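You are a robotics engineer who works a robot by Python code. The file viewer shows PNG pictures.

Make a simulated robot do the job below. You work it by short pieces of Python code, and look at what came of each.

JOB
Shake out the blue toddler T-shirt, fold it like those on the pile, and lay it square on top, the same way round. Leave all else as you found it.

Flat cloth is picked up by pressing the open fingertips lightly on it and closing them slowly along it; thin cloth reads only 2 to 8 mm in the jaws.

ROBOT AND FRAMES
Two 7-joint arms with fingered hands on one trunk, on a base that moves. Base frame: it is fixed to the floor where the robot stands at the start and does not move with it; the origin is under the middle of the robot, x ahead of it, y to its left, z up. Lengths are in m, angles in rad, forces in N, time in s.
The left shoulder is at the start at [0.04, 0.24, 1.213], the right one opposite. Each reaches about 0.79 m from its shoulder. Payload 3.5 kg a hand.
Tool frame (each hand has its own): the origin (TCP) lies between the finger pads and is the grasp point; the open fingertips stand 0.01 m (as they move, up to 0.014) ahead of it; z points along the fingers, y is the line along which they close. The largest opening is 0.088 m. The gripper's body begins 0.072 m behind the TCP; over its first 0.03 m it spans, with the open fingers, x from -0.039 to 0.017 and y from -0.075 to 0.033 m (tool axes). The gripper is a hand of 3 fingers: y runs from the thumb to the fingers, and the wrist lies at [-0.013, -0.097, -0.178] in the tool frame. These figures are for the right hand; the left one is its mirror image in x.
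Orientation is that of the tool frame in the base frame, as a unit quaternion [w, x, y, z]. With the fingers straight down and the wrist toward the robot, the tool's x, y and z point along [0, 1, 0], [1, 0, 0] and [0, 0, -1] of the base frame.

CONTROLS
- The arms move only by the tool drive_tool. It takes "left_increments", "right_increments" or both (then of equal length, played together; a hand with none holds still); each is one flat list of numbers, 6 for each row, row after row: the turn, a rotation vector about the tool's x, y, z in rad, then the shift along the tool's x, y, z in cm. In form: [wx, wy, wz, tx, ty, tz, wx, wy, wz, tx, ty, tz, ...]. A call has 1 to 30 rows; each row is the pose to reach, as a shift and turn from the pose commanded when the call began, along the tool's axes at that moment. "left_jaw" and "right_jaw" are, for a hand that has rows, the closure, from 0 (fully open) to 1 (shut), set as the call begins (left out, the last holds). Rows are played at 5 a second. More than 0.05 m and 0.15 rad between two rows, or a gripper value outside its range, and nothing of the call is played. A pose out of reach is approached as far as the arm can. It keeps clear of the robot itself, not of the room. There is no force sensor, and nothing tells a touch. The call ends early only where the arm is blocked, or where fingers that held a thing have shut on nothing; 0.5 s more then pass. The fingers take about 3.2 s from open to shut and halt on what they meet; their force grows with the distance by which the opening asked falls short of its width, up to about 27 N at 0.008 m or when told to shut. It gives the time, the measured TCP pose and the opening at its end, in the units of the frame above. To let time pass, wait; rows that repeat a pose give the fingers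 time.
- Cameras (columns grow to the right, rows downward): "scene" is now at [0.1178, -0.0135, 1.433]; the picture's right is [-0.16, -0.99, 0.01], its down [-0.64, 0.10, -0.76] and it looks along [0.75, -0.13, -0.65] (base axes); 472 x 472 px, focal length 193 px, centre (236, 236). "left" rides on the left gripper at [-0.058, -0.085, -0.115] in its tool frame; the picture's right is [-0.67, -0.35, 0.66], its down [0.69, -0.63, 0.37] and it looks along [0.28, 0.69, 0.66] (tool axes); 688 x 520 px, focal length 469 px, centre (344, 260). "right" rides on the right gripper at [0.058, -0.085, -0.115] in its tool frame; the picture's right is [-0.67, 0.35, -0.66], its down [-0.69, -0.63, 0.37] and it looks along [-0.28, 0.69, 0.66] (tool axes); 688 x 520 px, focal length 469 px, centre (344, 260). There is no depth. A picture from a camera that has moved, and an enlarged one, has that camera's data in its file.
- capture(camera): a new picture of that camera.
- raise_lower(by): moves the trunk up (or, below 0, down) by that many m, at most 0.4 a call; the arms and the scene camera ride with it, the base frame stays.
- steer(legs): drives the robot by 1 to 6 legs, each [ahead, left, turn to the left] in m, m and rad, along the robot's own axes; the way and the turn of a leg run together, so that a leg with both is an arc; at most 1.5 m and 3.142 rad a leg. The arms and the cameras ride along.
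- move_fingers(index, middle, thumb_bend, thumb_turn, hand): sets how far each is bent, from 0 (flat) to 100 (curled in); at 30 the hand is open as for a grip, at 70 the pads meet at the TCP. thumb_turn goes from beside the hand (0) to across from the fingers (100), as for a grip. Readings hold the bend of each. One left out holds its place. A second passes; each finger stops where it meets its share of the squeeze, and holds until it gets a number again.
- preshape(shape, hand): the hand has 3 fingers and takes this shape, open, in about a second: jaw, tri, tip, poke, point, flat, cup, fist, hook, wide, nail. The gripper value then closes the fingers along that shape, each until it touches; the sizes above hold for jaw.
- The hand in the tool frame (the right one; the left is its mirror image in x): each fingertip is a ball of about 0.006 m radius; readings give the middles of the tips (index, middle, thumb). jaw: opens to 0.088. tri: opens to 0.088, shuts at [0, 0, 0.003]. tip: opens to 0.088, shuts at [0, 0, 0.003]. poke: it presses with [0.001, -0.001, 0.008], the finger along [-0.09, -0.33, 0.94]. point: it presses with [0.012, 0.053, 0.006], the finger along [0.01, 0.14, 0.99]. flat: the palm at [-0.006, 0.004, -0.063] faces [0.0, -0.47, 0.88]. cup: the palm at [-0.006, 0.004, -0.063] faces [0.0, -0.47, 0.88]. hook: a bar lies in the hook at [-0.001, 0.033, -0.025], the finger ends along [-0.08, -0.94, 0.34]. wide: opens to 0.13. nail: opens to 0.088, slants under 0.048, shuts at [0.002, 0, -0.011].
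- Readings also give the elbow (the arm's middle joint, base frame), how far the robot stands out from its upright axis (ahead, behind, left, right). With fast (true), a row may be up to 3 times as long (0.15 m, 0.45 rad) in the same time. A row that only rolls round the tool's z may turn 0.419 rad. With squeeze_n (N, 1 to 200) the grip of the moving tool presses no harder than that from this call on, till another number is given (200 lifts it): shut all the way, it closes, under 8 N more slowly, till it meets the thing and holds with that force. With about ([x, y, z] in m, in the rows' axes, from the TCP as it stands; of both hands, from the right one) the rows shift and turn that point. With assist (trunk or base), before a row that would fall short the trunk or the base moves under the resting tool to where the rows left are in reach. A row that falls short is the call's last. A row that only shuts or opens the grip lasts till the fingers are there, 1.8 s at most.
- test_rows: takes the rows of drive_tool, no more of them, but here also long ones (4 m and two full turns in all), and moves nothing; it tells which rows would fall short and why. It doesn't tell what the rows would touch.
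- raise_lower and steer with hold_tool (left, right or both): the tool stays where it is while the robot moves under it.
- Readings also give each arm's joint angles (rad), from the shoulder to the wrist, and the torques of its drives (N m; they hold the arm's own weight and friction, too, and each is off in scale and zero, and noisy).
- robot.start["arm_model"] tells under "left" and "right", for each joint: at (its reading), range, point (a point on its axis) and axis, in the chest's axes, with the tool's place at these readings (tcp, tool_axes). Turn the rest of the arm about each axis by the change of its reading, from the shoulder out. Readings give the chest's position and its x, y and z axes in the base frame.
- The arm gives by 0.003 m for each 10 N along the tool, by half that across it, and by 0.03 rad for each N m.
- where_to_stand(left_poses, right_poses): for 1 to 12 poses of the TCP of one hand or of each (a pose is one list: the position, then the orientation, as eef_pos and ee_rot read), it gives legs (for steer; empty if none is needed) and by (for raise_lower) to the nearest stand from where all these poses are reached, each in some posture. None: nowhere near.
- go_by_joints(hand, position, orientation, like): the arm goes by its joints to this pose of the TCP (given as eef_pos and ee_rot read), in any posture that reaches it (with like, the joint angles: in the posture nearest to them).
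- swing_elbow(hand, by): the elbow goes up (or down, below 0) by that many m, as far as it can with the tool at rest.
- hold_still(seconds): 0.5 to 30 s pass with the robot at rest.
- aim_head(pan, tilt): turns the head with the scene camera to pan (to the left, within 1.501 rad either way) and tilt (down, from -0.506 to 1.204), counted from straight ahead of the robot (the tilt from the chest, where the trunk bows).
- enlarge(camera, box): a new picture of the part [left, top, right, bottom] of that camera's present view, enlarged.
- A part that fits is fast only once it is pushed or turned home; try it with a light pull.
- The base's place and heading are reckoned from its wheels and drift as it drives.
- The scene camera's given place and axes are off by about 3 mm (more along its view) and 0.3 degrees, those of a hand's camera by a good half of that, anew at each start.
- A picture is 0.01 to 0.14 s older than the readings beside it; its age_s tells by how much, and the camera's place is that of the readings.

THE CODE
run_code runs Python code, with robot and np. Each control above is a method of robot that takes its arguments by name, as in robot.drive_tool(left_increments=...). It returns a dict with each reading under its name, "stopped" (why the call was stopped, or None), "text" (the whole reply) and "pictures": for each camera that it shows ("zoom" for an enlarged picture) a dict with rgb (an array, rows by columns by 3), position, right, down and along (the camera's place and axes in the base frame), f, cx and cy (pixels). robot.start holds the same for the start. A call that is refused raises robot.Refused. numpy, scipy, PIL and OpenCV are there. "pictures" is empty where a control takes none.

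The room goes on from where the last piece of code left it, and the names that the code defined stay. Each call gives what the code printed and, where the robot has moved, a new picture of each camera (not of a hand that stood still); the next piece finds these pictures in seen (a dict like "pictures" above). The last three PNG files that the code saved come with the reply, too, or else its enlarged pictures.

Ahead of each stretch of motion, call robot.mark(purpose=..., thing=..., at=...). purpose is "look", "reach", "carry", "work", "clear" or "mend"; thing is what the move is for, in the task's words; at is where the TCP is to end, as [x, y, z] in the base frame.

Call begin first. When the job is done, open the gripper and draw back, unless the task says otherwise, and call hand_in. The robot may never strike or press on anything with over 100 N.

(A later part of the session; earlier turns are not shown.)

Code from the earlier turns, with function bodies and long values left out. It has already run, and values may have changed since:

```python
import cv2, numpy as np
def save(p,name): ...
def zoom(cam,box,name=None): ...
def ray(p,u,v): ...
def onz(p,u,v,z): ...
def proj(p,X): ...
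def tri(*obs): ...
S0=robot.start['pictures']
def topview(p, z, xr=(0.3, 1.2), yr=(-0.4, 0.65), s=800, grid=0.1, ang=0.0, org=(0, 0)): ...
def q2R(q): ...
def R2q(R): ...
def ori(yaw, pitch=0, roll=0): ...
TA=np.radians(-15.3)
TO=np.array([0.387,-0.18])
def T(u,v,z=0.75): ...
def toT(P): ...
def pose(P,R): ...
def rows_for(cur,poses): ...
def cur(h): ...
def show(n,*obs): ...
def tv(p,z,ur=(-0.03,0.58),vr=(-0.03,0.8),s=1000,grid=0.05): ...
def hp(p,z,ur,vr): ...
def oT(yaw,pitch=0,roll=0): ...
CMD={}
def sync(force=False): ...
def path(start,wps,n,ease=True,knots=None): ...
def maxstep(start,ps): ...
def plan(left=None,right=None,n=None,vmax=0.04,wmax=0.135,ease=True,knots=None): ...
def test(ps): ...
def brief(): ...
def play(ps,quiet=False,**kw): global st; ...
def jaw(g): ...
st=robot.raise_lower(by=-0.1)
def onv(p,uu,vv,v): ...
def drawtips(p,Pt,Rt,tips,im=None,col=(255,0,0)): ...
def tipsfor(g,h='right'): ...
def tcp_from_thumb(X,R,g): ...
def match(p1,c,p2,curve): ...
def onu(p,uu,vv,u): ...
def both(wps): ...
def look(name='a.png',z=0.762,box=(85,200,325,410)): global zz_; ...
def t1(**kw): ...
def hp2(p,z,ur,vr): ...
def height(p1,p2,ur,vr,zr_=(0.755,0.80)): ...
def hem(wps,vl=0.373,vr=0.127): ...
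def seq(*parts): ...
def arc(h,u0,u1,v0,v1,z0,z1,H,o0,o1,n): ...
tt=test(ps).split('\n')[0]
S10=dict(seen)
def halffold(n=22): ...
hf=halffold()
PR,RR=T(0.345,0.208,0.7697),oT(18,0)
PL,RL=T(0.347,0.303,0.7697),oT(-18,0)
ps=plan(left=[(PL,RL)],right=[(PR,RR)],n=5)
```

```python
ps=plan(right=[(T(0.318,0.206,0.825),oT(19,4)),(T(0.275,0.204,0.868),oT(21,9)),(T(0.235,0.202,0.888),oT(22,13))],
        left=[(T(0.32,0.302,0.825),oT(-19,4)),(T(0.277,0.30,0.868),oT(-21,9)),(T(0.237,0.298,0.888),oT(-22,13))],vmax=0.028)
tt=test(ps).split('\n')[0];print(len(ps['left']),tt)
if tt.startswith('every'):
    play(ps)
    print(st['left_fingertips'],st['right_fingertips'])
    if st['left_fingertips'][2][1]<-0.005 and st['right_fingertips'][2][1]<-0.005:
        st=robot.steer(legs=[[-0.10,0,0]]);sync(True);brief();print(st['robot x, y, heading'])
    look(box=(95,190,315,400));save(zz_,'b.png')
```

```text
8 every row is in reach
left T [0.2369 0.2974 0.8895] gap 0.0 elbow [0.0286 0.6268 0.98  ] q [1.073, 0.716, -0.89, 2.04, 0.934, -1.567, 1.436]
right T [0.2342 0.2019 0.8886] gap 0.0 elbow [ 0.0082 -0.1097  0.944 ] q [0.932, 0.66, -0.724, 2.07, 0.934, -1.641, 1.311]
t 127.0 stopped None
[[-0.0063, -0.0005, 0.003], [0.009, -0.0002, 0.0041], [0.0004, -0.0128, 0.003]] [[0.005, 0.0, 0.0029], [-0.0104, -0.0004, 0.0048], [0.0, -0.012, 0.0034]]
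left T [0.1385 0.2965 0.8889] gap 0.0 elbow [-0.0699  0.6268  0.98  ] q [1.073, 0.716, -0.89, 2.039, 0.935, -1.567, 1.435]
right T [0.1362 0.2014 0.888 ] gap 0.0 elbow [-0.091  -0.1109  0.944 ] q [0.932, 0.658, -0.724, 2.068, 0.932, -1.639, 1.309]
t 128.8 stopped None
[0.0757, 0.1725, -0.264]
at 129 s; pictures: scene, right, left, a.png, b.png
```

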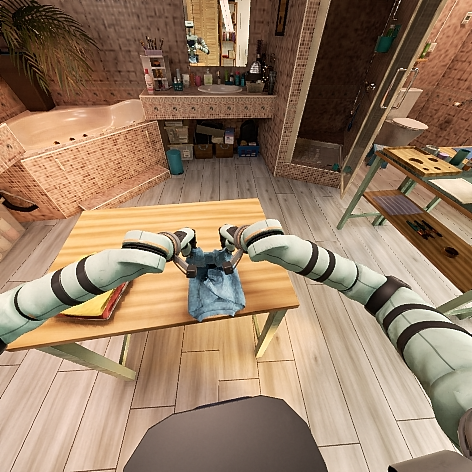

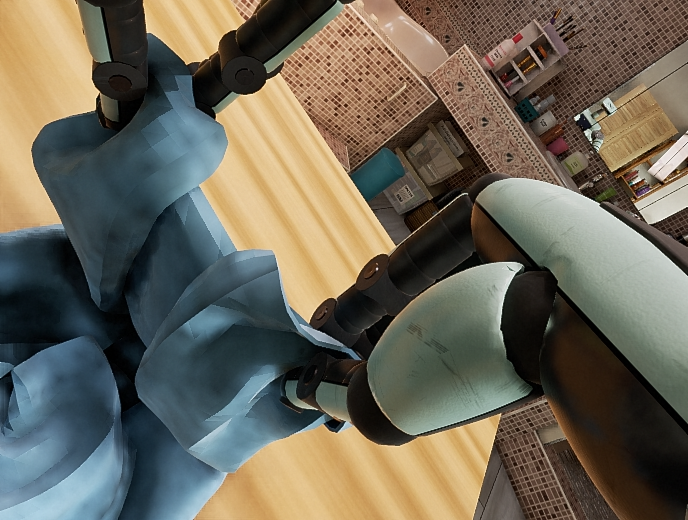

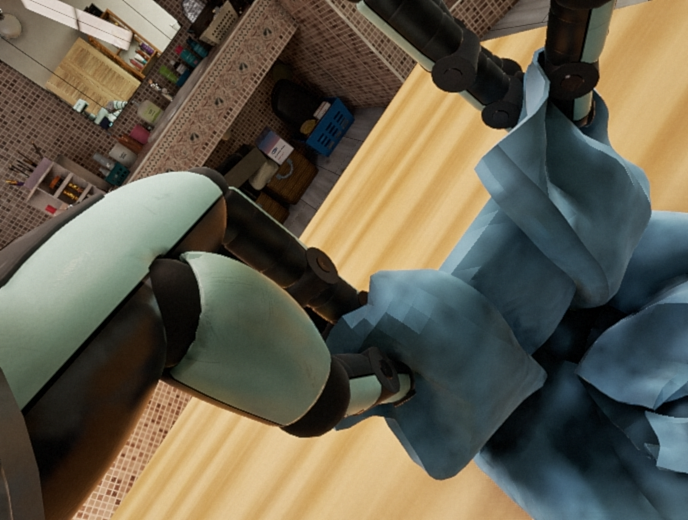

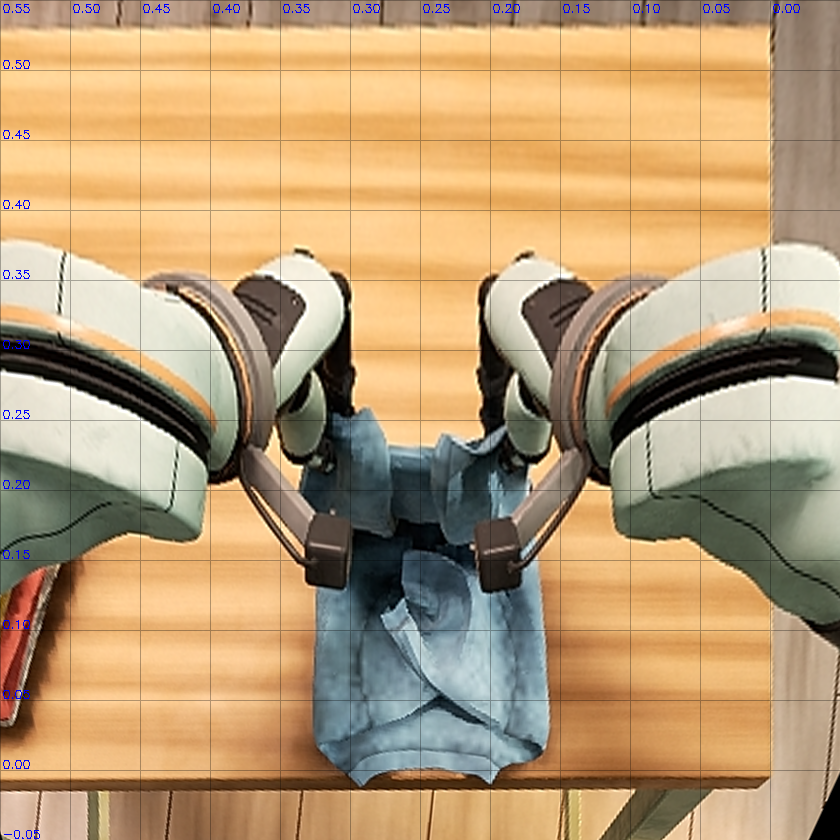

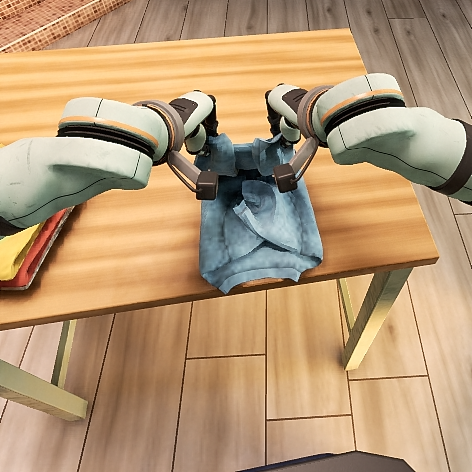

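```python
ps=plan(right=[(T(0.09,0.198,0.855),oT(22,22)),(T(0.055,0.195,0.815),oT(22,30)),(T(0.043,0.194,0.793),oT(22,35))],
        left=[(T(0.092,0.295,0.855),oT(-22,22)),(T(0.057,0.293,0.815),oT(-22,30)),(T(0.045,0.293,0.793),oT(-22,35))],vmax=0.022)
tt=test(ps).split('\n')[0];print(len(ps['left']),tt)
if tt.startswith('every'):
    play(ps)
    look(box=(145,225,285,365));save(zz_,'b.png')
```

```text
9 every row is in reach
left T [0.0449 0.2927 0.7931] gap 0.0 elbow [-0.1789  0.654   0.888 ] q [0.616, 0.707, -1.161, 2.196, -0.166, -1.292, 1.674]
right T [0.043  0.1943 0.7932] gap 0.0 elbow [-0.2291 -0.1518  0.869 ] q [0.414, 0.705, -0.962, 2.232, -0.199, -1.129, 1.463]
t 131.1 stopped None
at 131 s; pictures: scene, right, left, a.png, b.png
```

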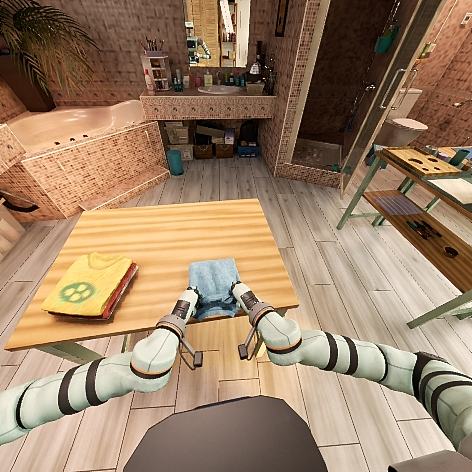

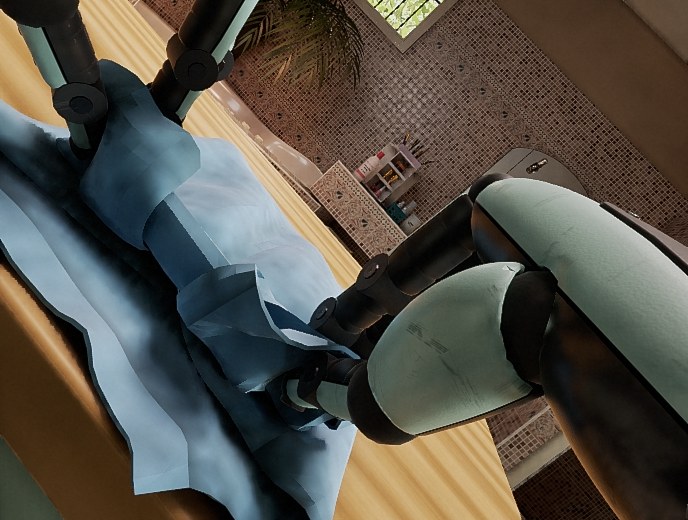

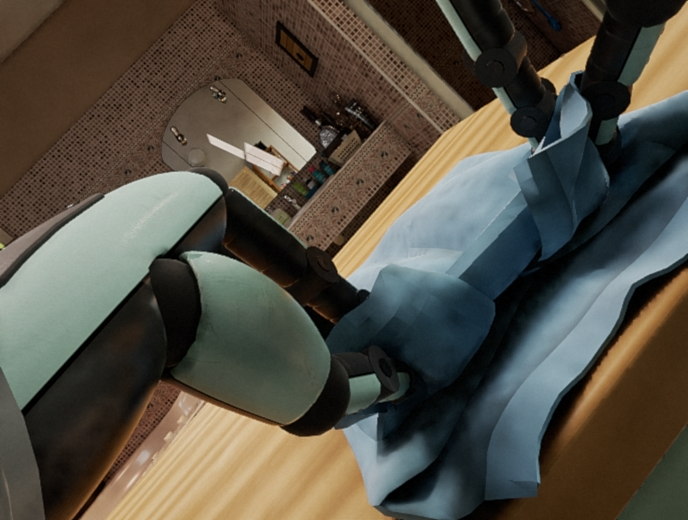

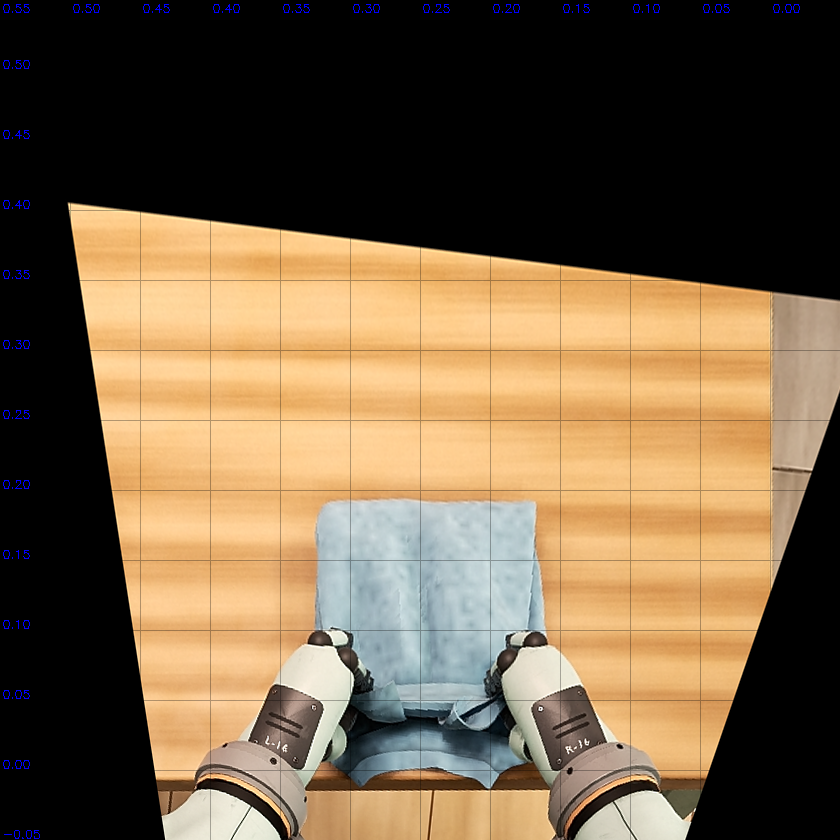

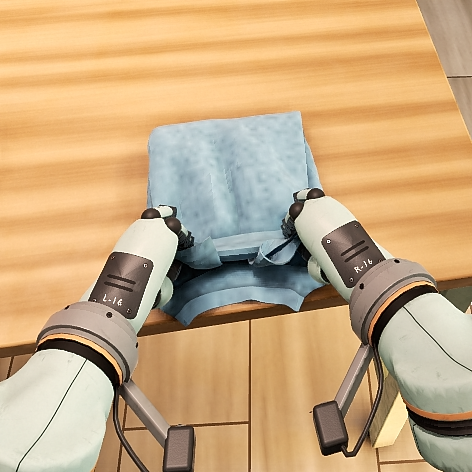

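```python
robot.mark(purpose="clear",thing="blue toddler T-shirt, half fold",at=[float(v) for v in T(-0.025,0.19,0.81)])
ps=seq(dict(right=[(T(0.039,0.193,0.795),oT(22,35))],left=[(T(0.041,0.294,0.795),oT(-22,35))],n=4,ease=False),
       dict(right=[(T(0.0,0.19,0.791),oT(22,33)),(T(-0.02,0.188,0.792),oT(22,33)),(T(-0.03,0.186,0.81),oT(22,35))],left=[(T(0.0,0.297,0.791),oT(-22,33)),(T(-0.02,0.299,0.792),oT(-22,33)),(T(-0.03,0.301,0.81),oT(-22,35))],n=8))
tt=test(ps).split('\n')[0];print(len(ps['left']),tt)
if tt.startswith('every'):
    play(ps,left_jaw=jaw(0.025),right_jaw=jaw(0.025))
    zz_=zoom('scene',(155,235,275,355),'b.png');save(tv(zz_,0.78,(-0.06,0.24),(0.09,0.39),2500,0.02),'a.png')
```

```text
12 every row is in reach
left T [-0.0305  0.3012  0.8099] gap 0.0266 elbow [-0.2255  0.6651  0.872 ] q [0.456, 0.724, -1.223, 2.41, -0.264, -1.445, 1.644]
right T [-0.0306  0.1862  0.8105] gap 0.0251 elbow [-0.2814 -0.1651  0.865 ] q [0.241, 0.738, -1.019, 2.447, -0.302, -1.241, 1.449]
t 134.0 stopped None
at 134 s; pictures: scene, right, left, b.png, a.png
```

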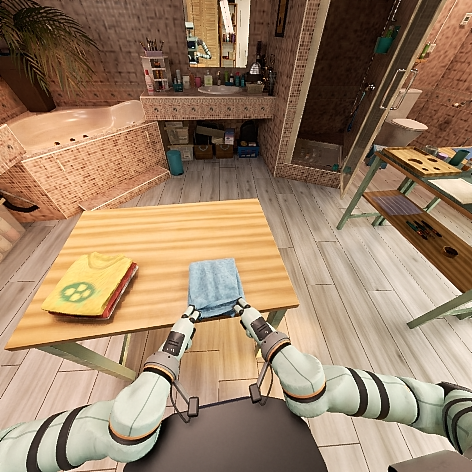

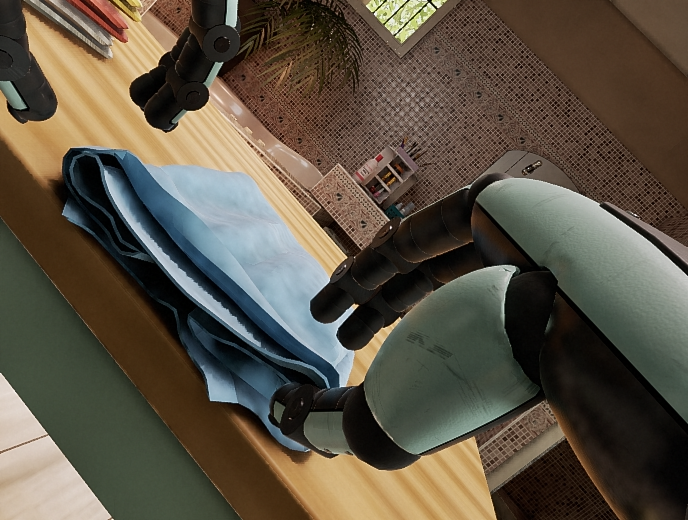

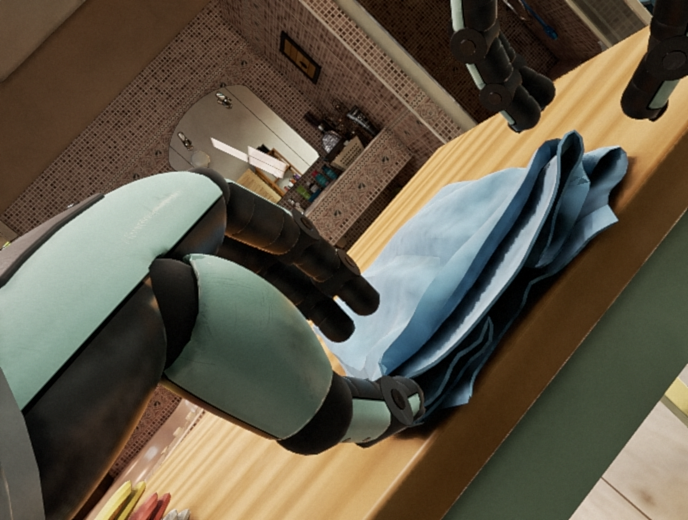

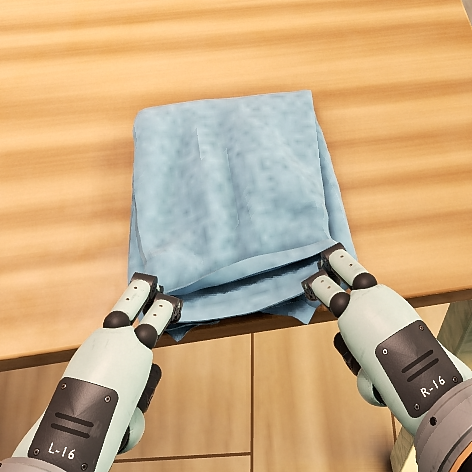

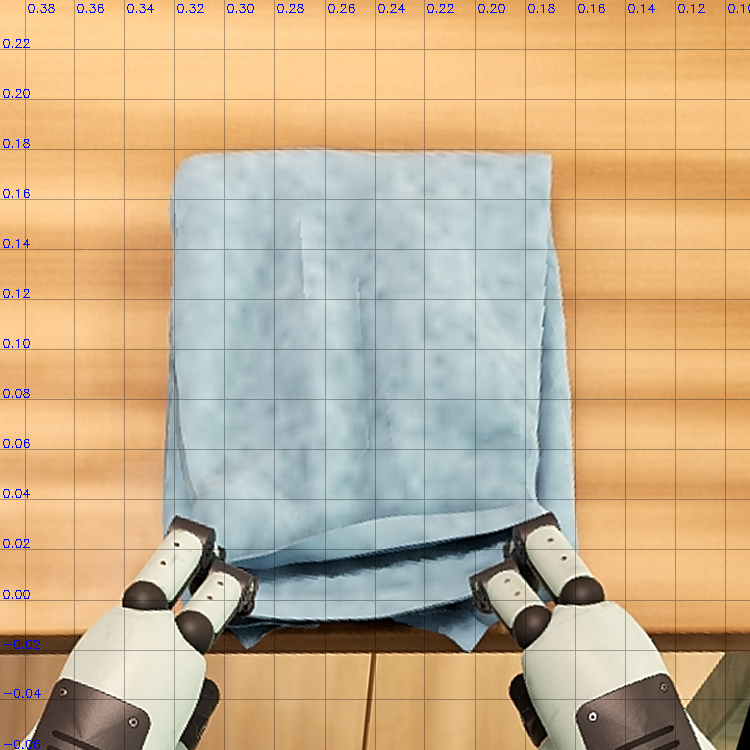

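```python
S11=dict(seen)
zr11=zoom('right',[20,120,460,470],'a.png');zl11=zoom('left',[270,110,688,440],'b.png')
show('neckR',(S11['right'],210,401),(S11['left'],618,221))
show('neckL',(S11['right'],62,213),(S11['left'],467,403))
for c in [(0,140),(140,300),(290,500)]: print('edge',toT(onz(S11['right'],*c,0.76)))
for c in [(688,120),(560,290),(330,480)]: print('edge',toT(onz(S11['left'],*c,0.76)))
```

```text
neckR [0.4265 0.0153 0.7587] T [-0.0134  0.1988  0.7587] [0.0001 0.0001]
neckL [0.4499 0.1061 0.7613] T [-0.0148  0.2925  0.7613] [0.0001 0.0001]
edge [-0.0141  0.3335  0.76  ]
edge [-0.0089  0.2475  0.76  ]
edge [-0.0162  0.1524  0.76  ]
edge [-0.0089  0.143   0.76  ]
edge [-0.0138  0.2358  0.76  ]
edge [0.0402 0.3611 0.76  ]
at 134 s; pictures: a.png, b.png
```

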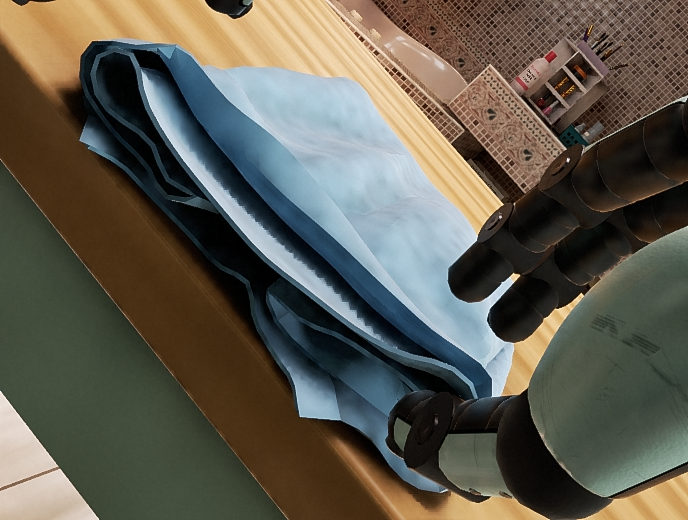

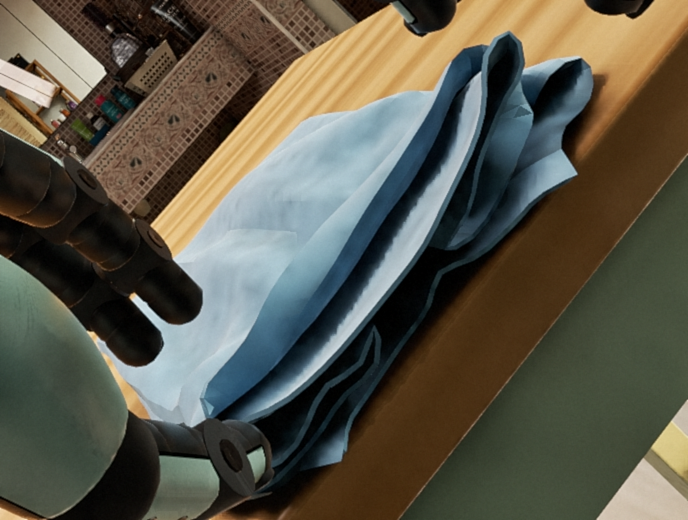

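```python
def tcp_from_fingers(X,R,g,zt=0.0025): return np.array(X)-R@np.array([0,g/2+0.006,zt])
def fpose(u,v,z,yaw,p,g=0.088): R=oT(yaw,p); return (tcp_from_fingers(T(u,v,z),R,g),R)
def fb(wps,vr=0.197,vl=0.293,y=22): return dict(right=[fpose(u,vr,z,y,p) for u,z,p in wps],left=[fpose(u,vl,z,-y,p) for u,z,p in wps])
psA=seq(dict(**fb([(0.02,0.825,35),(0.046,0.80,35),(0.047,0.7698,35)]),n=11),dict(**fb([(0.002,0.7698,35)]),n=6))
print(test(psA))
for p in (45,55,65):
  for y in (22,30):
    g={'right':psA['right']+[(T(-0.02,0.19,0.765),oT(y,p))],'left':psA['left']+[(T(-0.02,0.298,0.765),oT(-y,p))]}
    print(p,y,test(g).split('\n')[0])
```

```text
every row is in reach
left fingertips at the last pose, as now bent (base frame): [[0.443, 0.114, 0.752], [0.451, 0.125, 0.752], [0.42, 0.137, 0.73]]
right fingertips at the last pose, as now bent (base frame): [[0.415, 0.012, 0.751], [0.416, -0.002, 0.751], [0.384, 0.003, 0.731]]
45 22 every row is in reach
45 30 every row is in reach
55 22 every row is in reach
55 30 every row is in reach
65 22 every row is in reach
65 30 every row is in reach
at 134 s; pictures: scene
```

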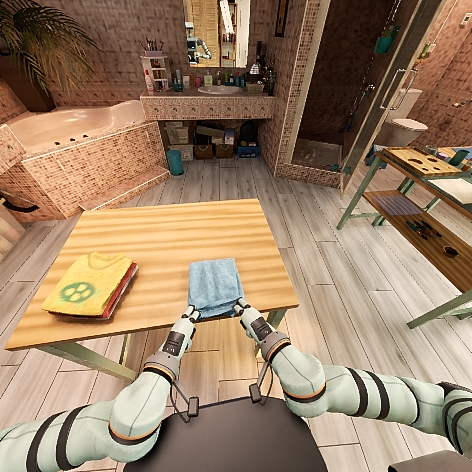

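```python
robot.mark(purpose="reach",thing="folded blue T-shirt, slide its end over the table edge to grip it",at=[float(v) for v in psA['right'][-1][0]])
play({h:p[:11] for h,p in psA.items()},left_jaw=0,right_jaw=0)
for h in ('left','right'):
    P,R=cur(h);print(h,[toT(P+R@np.array(t)) for t in st[h+'_fingertips']],'cmd-meas',CMD[h][0]-P)
```

```text
left T [0.0068 0.309  0.745 ] gap 0.0863 elbow [-0.2168  0.6674  0.877 ] q [0.489, 0.737, -1.244, 2.145, -0.424, -1.215, 1.784]
right T [0.0068 0.1811 0.7453] gap 0.0882 elbow [-0.2711 -0.1612  0.864 ] q [0.278, 0.728, -1.021, 2.171, -0.473, -1.009, 1.578]
t 136.6 stopped None
left [array([0.0447, 0.2886, 0.7728]), array([0.0506, 0.3018, 0.7728]), array([-0.0309,  0.3248,  0.716 ])] cmd-meas [ 0.0008 -0.0004 -0.0018]
right [array([0.0441, 0.2017, 0.7721]), array([0.0503, 0.1894, 0.7735]), array([-0.0305,  0.166 ,  0.7153])] cmd-meas [ 0.0009 -0.0002 -0.0021]
at 137 s; pictures: scene, right, left
```

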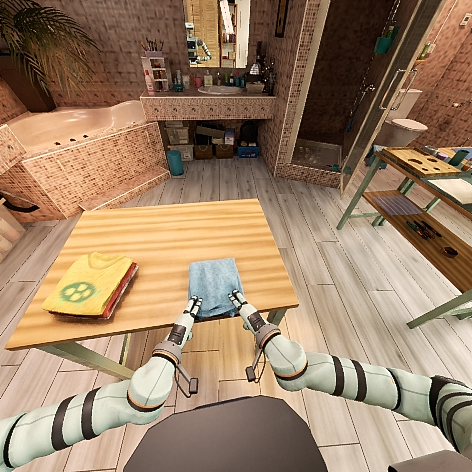

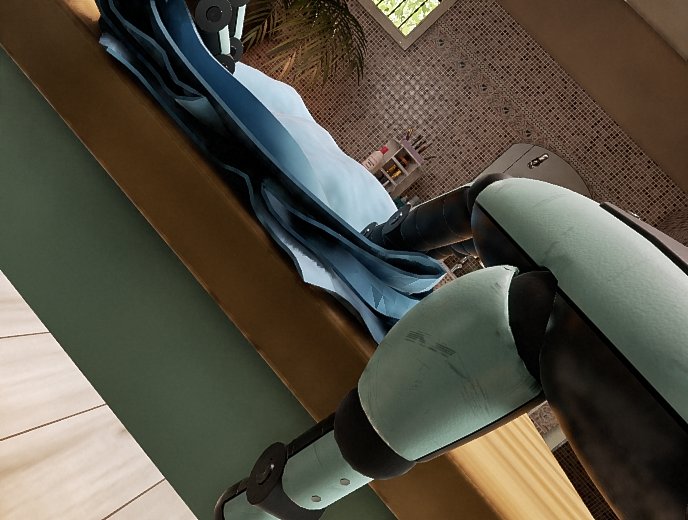

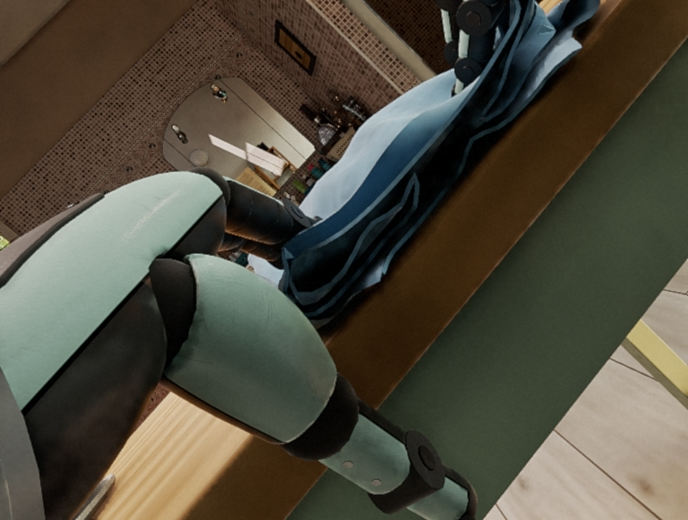

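```python
ps=plan(**fb([(0.002,0.7703,35)]),n=6)
play(ps)
for h in ('left','right'):
    P,R=cur(h);print(h,[toT(P+R@np.array(t)) for t in st[h+'_fingertips']],'cmd-meas',CMD[h][0]-P)
zz_=zoom('scene',(155,235,275,355),'b.png');save(tv(zz_,0.77,(-0.1,0.2),(0.09,0.39),2500,0.02),'a.png')
```

```text
left T [-0.0373  0.3089  0.7456] gap 0.0809 elbow [-0.2438  0.6715  0.87  ] q [0.4, 0.738, -1.299, 2.222, -0.504, -1.286, 1.792]
right T [-0.0373  0.1814  0.7462] gap 0.0855 elbow [-0.303  -0.1658  0.864 ] q [0.175, 0.738, -1.07, 2.248, -0.581, -1.051, 1.599]
t 138.3 stopped None
left [array([-0.0019,  0.2894,  0.7714]), array([0.0059, 0.3005, 0.7721]), array([-0.0751,  0.3246,  0.7167])] cmd-meas [ 0.     -0.     -0.0019]
right [array([-0.0011,  0.2008,  0.773 ]), array([0.0055, 0.189 , 0.7727]), array([-0.0745,  0.1664,  0.7161])] cmd-meas [-0.0001 -0.0003 -0.0025]
at 139 s; pictures: scene, right, left, b.png, a.png
```

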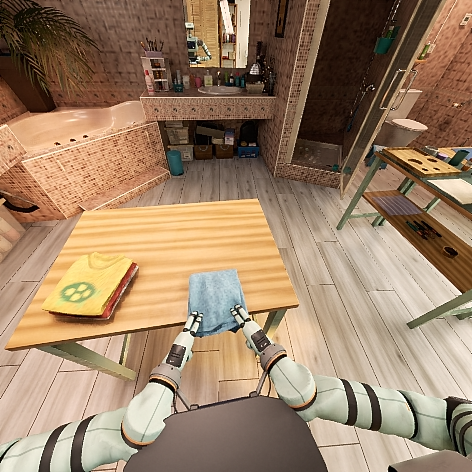

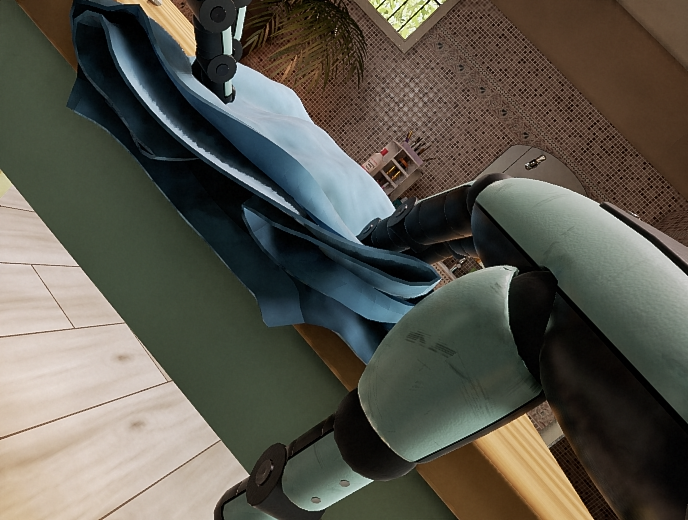

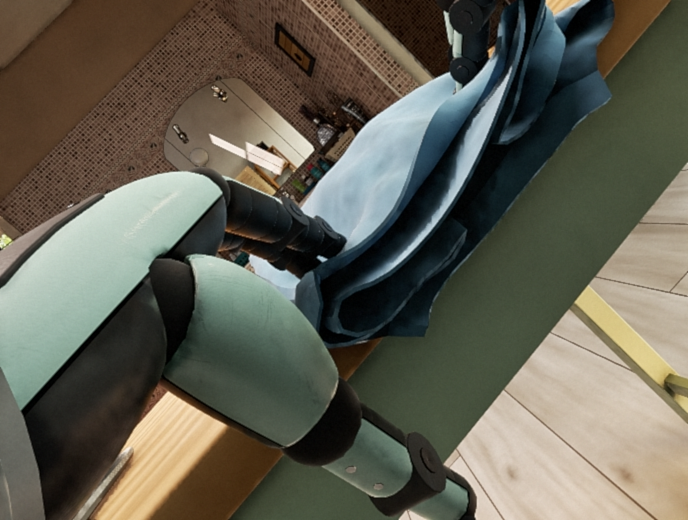

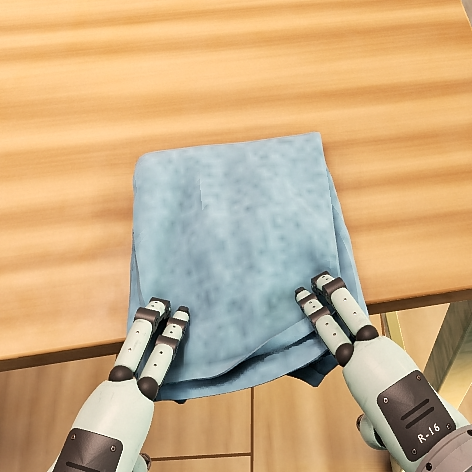

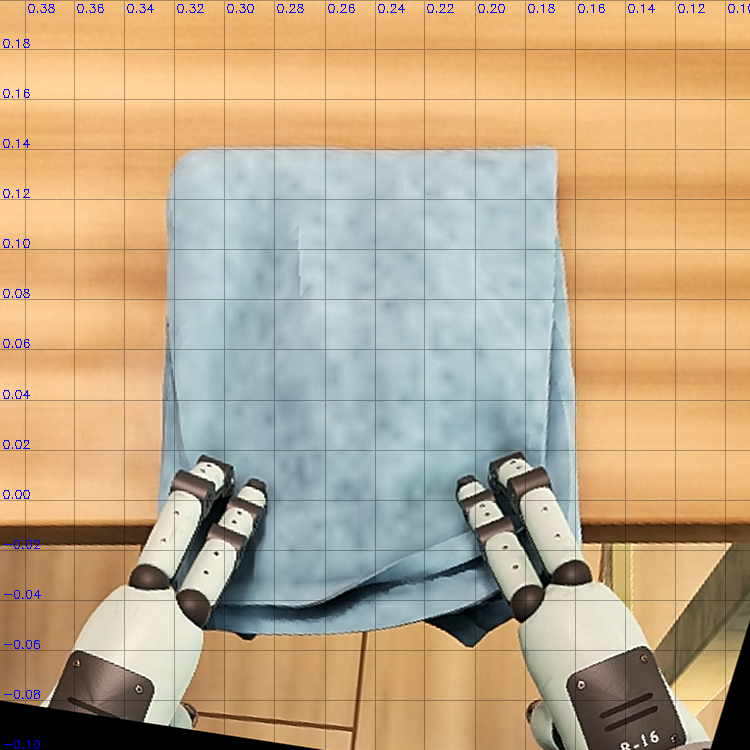

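```python
S12=dict(seen)
show('neckR',(S12['right'],265,326),(S12['left'],611,96))
show('neckL',(S12['right'],66,105),(S12['left'],425,336))
show('neckR base',(S12['right'],303,323),(S12['left'],597,68))
show('neckL base',(S12['right'],76,78),(S12['left'],385,336))
show('Rflap',(S12['right'],243,207),(S12['left'],497,145))
show('Lflap',(S12['right'],196,158),(S12['left'],466,230))
```

```text
neckR [0.389  0.0247 0.742 ] T [-0.0521  0.1979  0.742 ] [0.0001 0.0001]
neckL [0.4165 0.117  0.738 ] T [-0.0499  0.2943  0.738 ] [0.0003 0.0003]
neckR base [0.3914 0.0171 0.7501] T [-0.0477  0.1913  0.7501] [0.0001 0.0001]
neckL base [0.4235 0.1232 0.7454] T [-0.0448  0.3021  0.7454] [0.0003 0.0003]
Rflap [0.4063 0.0549 0.7582] T [-0.0433  0.2316  0.7582] [0.0004 0.0004]
Lflap [0.4182 0.0786 0.7511] T [-0.0382  0.2576  0.7511] [0.0051 0.0051]
at 139 s; pictures: none, as the robot has not moved
```

```python
ps={'left':[],'right':[]}
N=16
for i in range(1,N+4):
    t=min(i/N,1);g=0.088*(1-t)
    p=np.interp(t,[0,0.5,1],[35,60,60]);u=np.interp(t,[0,0.5,0.85,1],[0.002,-0.003,-0.013,-0.013]);z=np.interp(t,[0,0.5,0.85,1],[0.7705,0.7718,0.775,0.776])
    ps['right'].append(fpose(u,0.196,z,22,p,g));ps['left'].append(fpose(u,0.294,z,-22,p,g))
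    if i%3==0:
        P,R=ps['right'][-1];print(i,toT(P),'thumb',toT(P+R@np.array([0,-g/2-0.006,0.003])))
tt=test(ps).split('\n')[0];print(tt)
if tt.startswith('every'):
    robot.mark(purpose="reach",thing="folded blue T-shirt, grip all layers at the open end",at=[float(v) for v in ps['right'][-1][0]])
    play(ps,left_jaw=1,right_jaw=1)
    for h in ('left','right'):
        P,R=cur(h);print(h,st[h+'_fingertips'],'cmd-meas',CMD[h][0]-P)
    zz_=zoom('scene',(155,245,275,365),'b.png')
```

```text
3 [-0.0292  0.1842  0.7436] thumb [-0.0549  0.1738  0.7122]
6 [-0.022   0.1878  0.7459] thumb [-0.0381  0.1813  0.7171]
9 [-0.0185  0.1905  0.7518] thumb [-0.0278  0.1867  0.7284]
12 [-0.02    0.192   0.7606] thumb [-0.0255  0.1898  0.7444]
15 [-0.0191  0.1936  0.7693] thumb [-0.0207  0.1929  0.7602]
18 [-0.0178  0.1941  0.7721] thumb [-0.0182  0.1939  0.7654]
every row is in reach
left T [-0.0183  0.2958  0.7721] gap 0.019 elbow [-0.251  0.656  0.856] q [0.379, 0.675, -1.335, 2.009, -1.134, -1.271, 2.197]
right T [-0.0186  0.194   0.7727] gap 0.0171 elbow [-0.3162 -0.1477  0.85  ] q [0.138, 0.663, -1.073, 2.037, -1.372, -0.976, 2.149]
t 144.2 stopped None
left [[-0.0047, 0.0425, 0.004], [0.0101, 0.0077, 0.0056], [0.0, -0.0101, 0.0043]] cmd-meas [ 0.0005  0.     -0.    ]
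right [[0.0053, 0.0466, 0.0034], [-0.0104, 0.0069, 0.0057], [0.0, -0.009, 0.0044]] cmd-meas [ 0.0009 -0.0001 -0.0006]
at 144 s; pictures: scene, right, left, b.png
```

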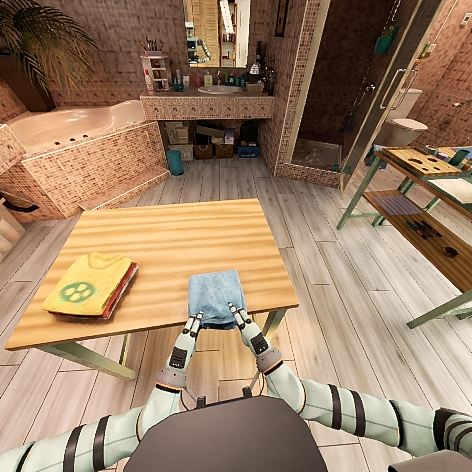

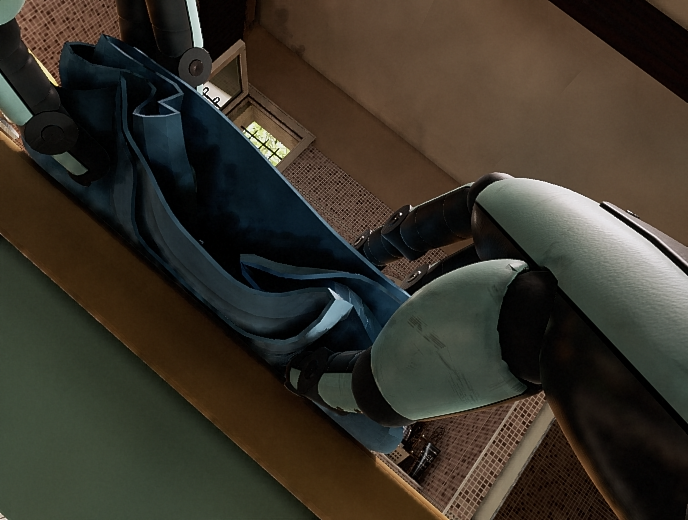

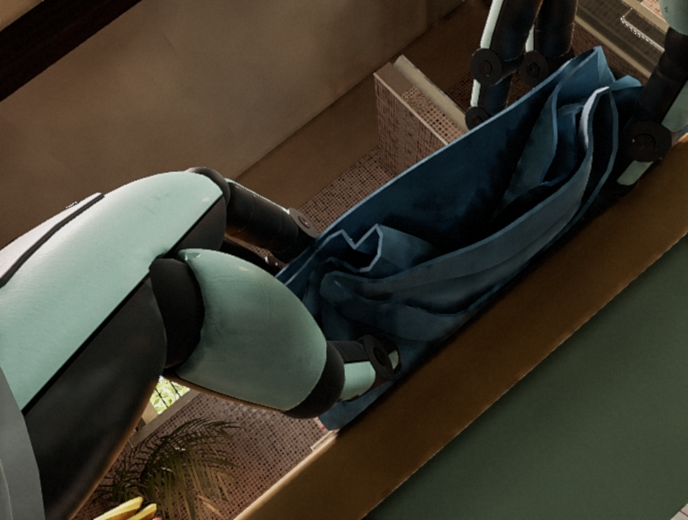

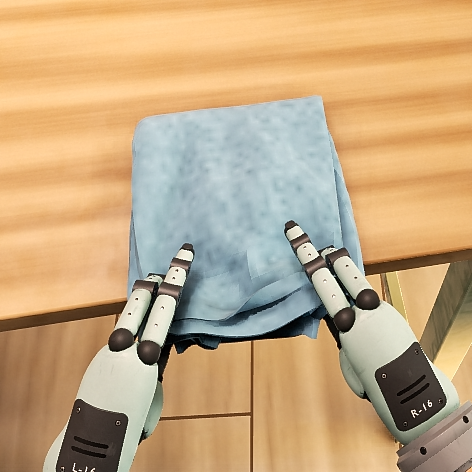

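```python
print(st['left_bend'],st['right_bend'])
play({'left':[CMD['left']],'right':[CMD['right']]},left_jaw=1,right_jaw=1)
print(st['left_bend'],st['right_bend'],st['left_fingertips'],st['right_fingertips'])
```

```text
[36.0, 67.0, 69.0, 100.0] [34.0, 67.0, 73.0, 100.0]
left T [-0.0183  0.2959  0.773 ] gap 0.0011 elbow [-0.251  0.656  0.857] q [0.38, 0.677, -1.335, 2.011, -1.136, -1.271, 2.196]
right T [-0.019   0.194   0.7733] gap 0.0008 elbow [-0.316  -0.1486  0.85  ] q [0.138, 0.663, -1.073, 2.037, -1.372, -0.976, 2.147]
t 146.0 stopped None
[51.0, 70.0, 70.0, 100.0] [49.0, 71.0, 70.0, 100.0] [[-0.0041, 0.0263, 0.005], [0.0114, 0.0032, 0.0052], [-0.0068, 0.0128, -0.0023]] [[0.004, 0.028, 0.0045], [-0.009, 0.0, 0.0033], [0.0088, 0.0149, -0.0035]]
at 146 s; pictures: scene, right, left
```

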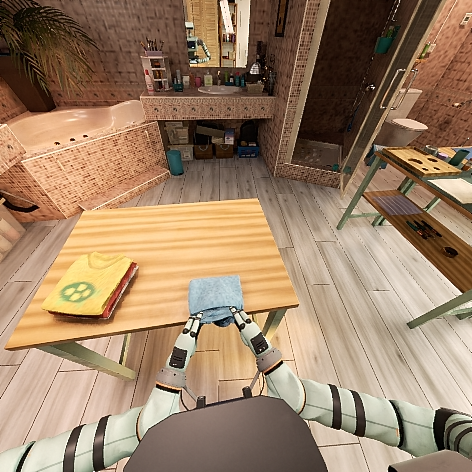

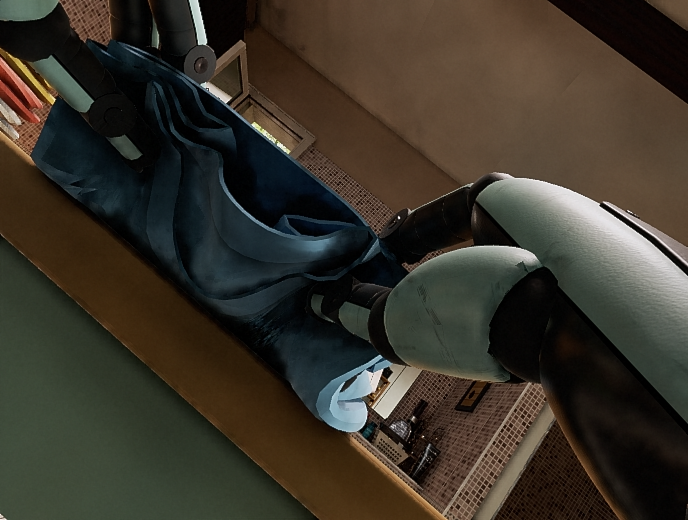

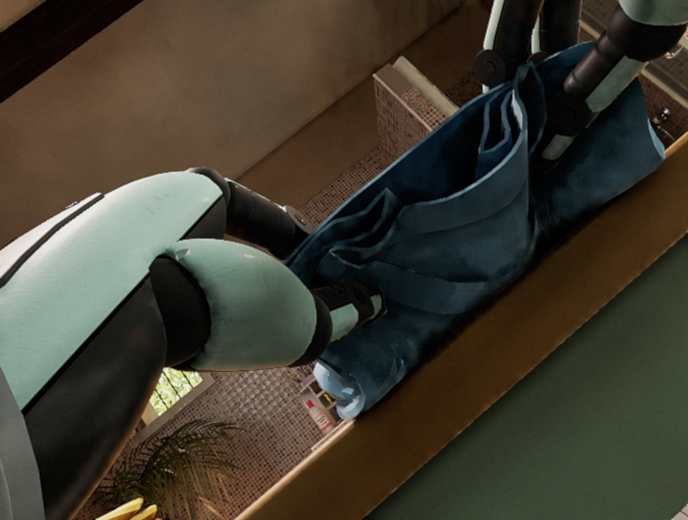

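```python
robot.mark(purpose="mend",thing="folded blue T-shirt, level the fingers in the grip",at=[float(v) for v in CMD['right'][0]])
st=robot.move_fingers(middle=52,hand='right')
print(st['right_bend'],st['right_fingertips'],st['right_finger_gap'])
st=robot.move_fingers(middle=54,hand='left')
print(st['left_bend'],st['left_fingertips'],st['left_finger_gap'])
sync()
zz_=zoom('scene',(155,245,275,365),'b.png')
```

```text
[48.0, 55.0, 70.0, 100.0] [[0.0038, 0.0292, 0.004], [-0.0102, 0.0231, 0.0034], [0.0079, 0.0169, -0.0043]] 0.0008
[50.0, 54.0, 70.0, 100.0] [[-0.0035, 0.0283, 0.0036], [0.0098, 0.0235, 0.0019], [-0.0064, 0.0161, -0.0036]] 0.0
at 149 s; pictures: scene, b.png
```

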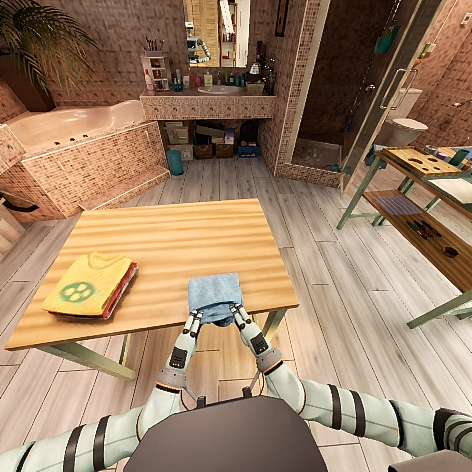

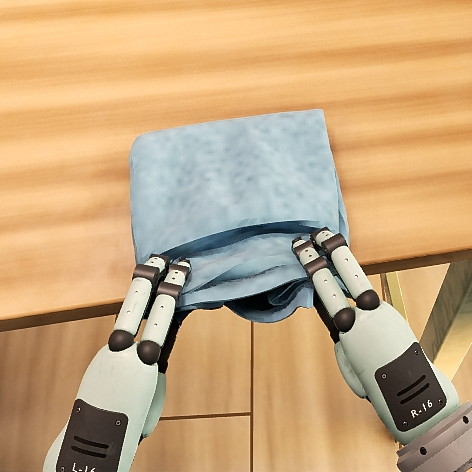

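```python
save(robot.capture(camera='right')['pictures']['right'],'a.png');save(robot.capture(camera='left')['pictures']['left'],'b.png')
zoom('scene',(180,280,250,350),'c.png');print(st['text'])
```

```text
t: 148.4
left_eef_pos: [0.4477, 0.1101, 0.772]
left_ee_rot: [0.448, 0.776, 0.384, 0.222]
left_finger_gap: 0.0
left_shape: fingers
left_bend: [50.0, 54.0, 70.0, 100.0]
left_fingertips: [[-0.0035, 0.0283, 0.0036], [0.0098, 0.0235, 0.0019], [-0.0064, 0.0161, -0.0036]]
left_joint angles: [0.379, 0.675, -1.335, 2.009, -1.136, -1.271, 2.199]
left_joint torques: [4.58, 1.86, 1.98, 3.49, -0.43, -0.27, 0.07]
left_elbow: [0.318, 0.519, 0.856]
right_eef_pos: [0.4202, 0.012, 0.7726]
right_ee_rot: [0.332, 0.576, 0.647, 0.374]
right_finger_gap: 0.0008
right_shape: fingers
right_bend: [48.0, 53.0, 70.0, 100.0]
right_fingertips: [[0.0038, 0.0292, 0.004], [-0.0095, 0.0247, 0.0029], [0.0079, 0.0169, -0.0043]]
right_joint angles: [0.136, 0.663, -1.073, 2.035, -1.372, -0.977, 2.149]
right_joint torques: [2.27, 2.55, 1.97, 5.33, -0.28, -0.4, 0.0]
right_elbow: [0.043, -0.239, 0.849]
trunk travel left (down, up): [-0.19, 0.265]
robot x, y, heading: [0.0759, 0.1724, -0.264]
stands out: [0.4, 0.26, 0.46, 0.48]
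chest position: [0.1036, 0.163, 1.1102]
chest axes: [[0.9483, -0.2564, -0.1868], [0.261, 0.9653, 0.0001], [0.1803, -0.0488, 0.9824]]
head pan, tilt: [-0.164, 0.628]
at 149 s; pictures: a.png, b.png, c.png
```

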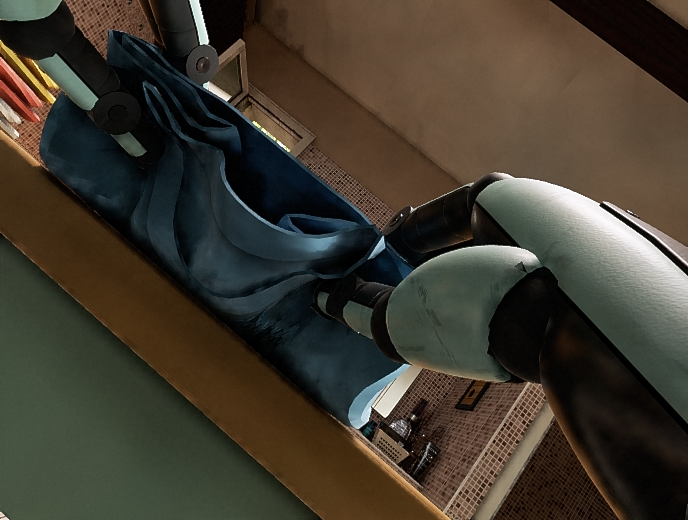

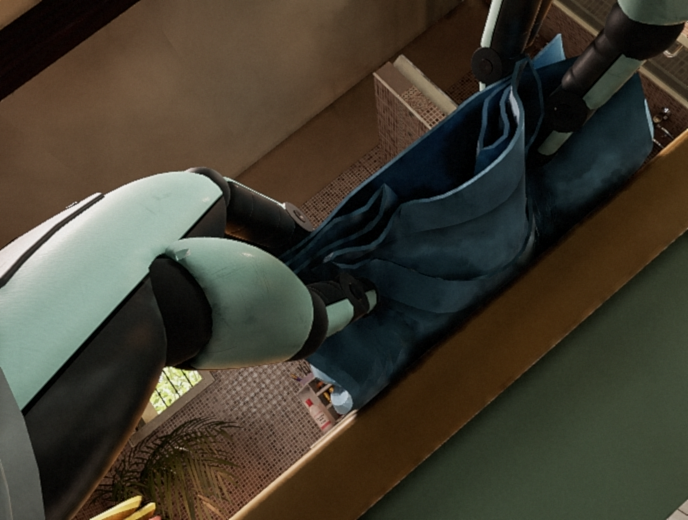

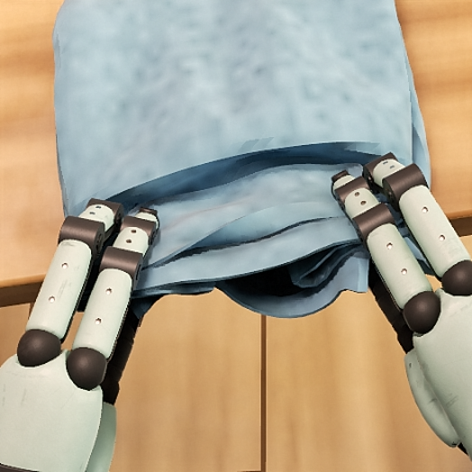

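```python
for c in [(160,490),(225,470),(225,420),(150,490),(100,500),(130,470)]:
    print(c,toT(onz(S0['left'],*c,0.0)),toT(onz(S0['left'],*c,0.15)))
print('basket scene',toT(onz(S0['scene'],12,297,0)))
print('counter corner',toT(tri((S0['scene'],104,152),(S0['left'],76,101))[0]),toT(onz(S0['scene'],0,238,0.68)))
print('base',toT([0.0759,0.1724,0]))
zp12=zoom('scene',(35,235,150,350),'a.png')
save(tv(zp12,0.808,(-0.02,0.3),(0.44,0.76),2400,0.02),'b.png')
save(topview(seen['scene'],0.0,(-0.6,1.0),(-0.2,1.6),500,0.1,TA,TO),'c.png')
```

```text
(160, 490) [0.3976 2.2167 0.    ] [0.3276 1.9606 0.15  ]
(225, 470) [0.3574 1.798  0.    ] [0.2929 1.5996 0.15  ]
(225, 420) [0.5348 1.7946 0.    ] [0.4459 1.5966 0.15  ]
(150, 490) [0.4169 2.2929 0.    ] [0.3442 2.0262 0.15  ]
(100, 500) [0.4832 2.7244 0.    ] [0.4014 2.3983 0.15  ]
(130, 470) [0.5451 2.4749 0.    ] [0.4547 2.1832 0.15  ]
basket scene [0.3906 1.9953 0.    ]
counter corner [1.5981 1.6296 0.7979] [0.4008 1.5338 0.68  ]
base [-0.3931  0.2578  0.    ]
at 149 s; pictures: a.png, b.png, c.png
```

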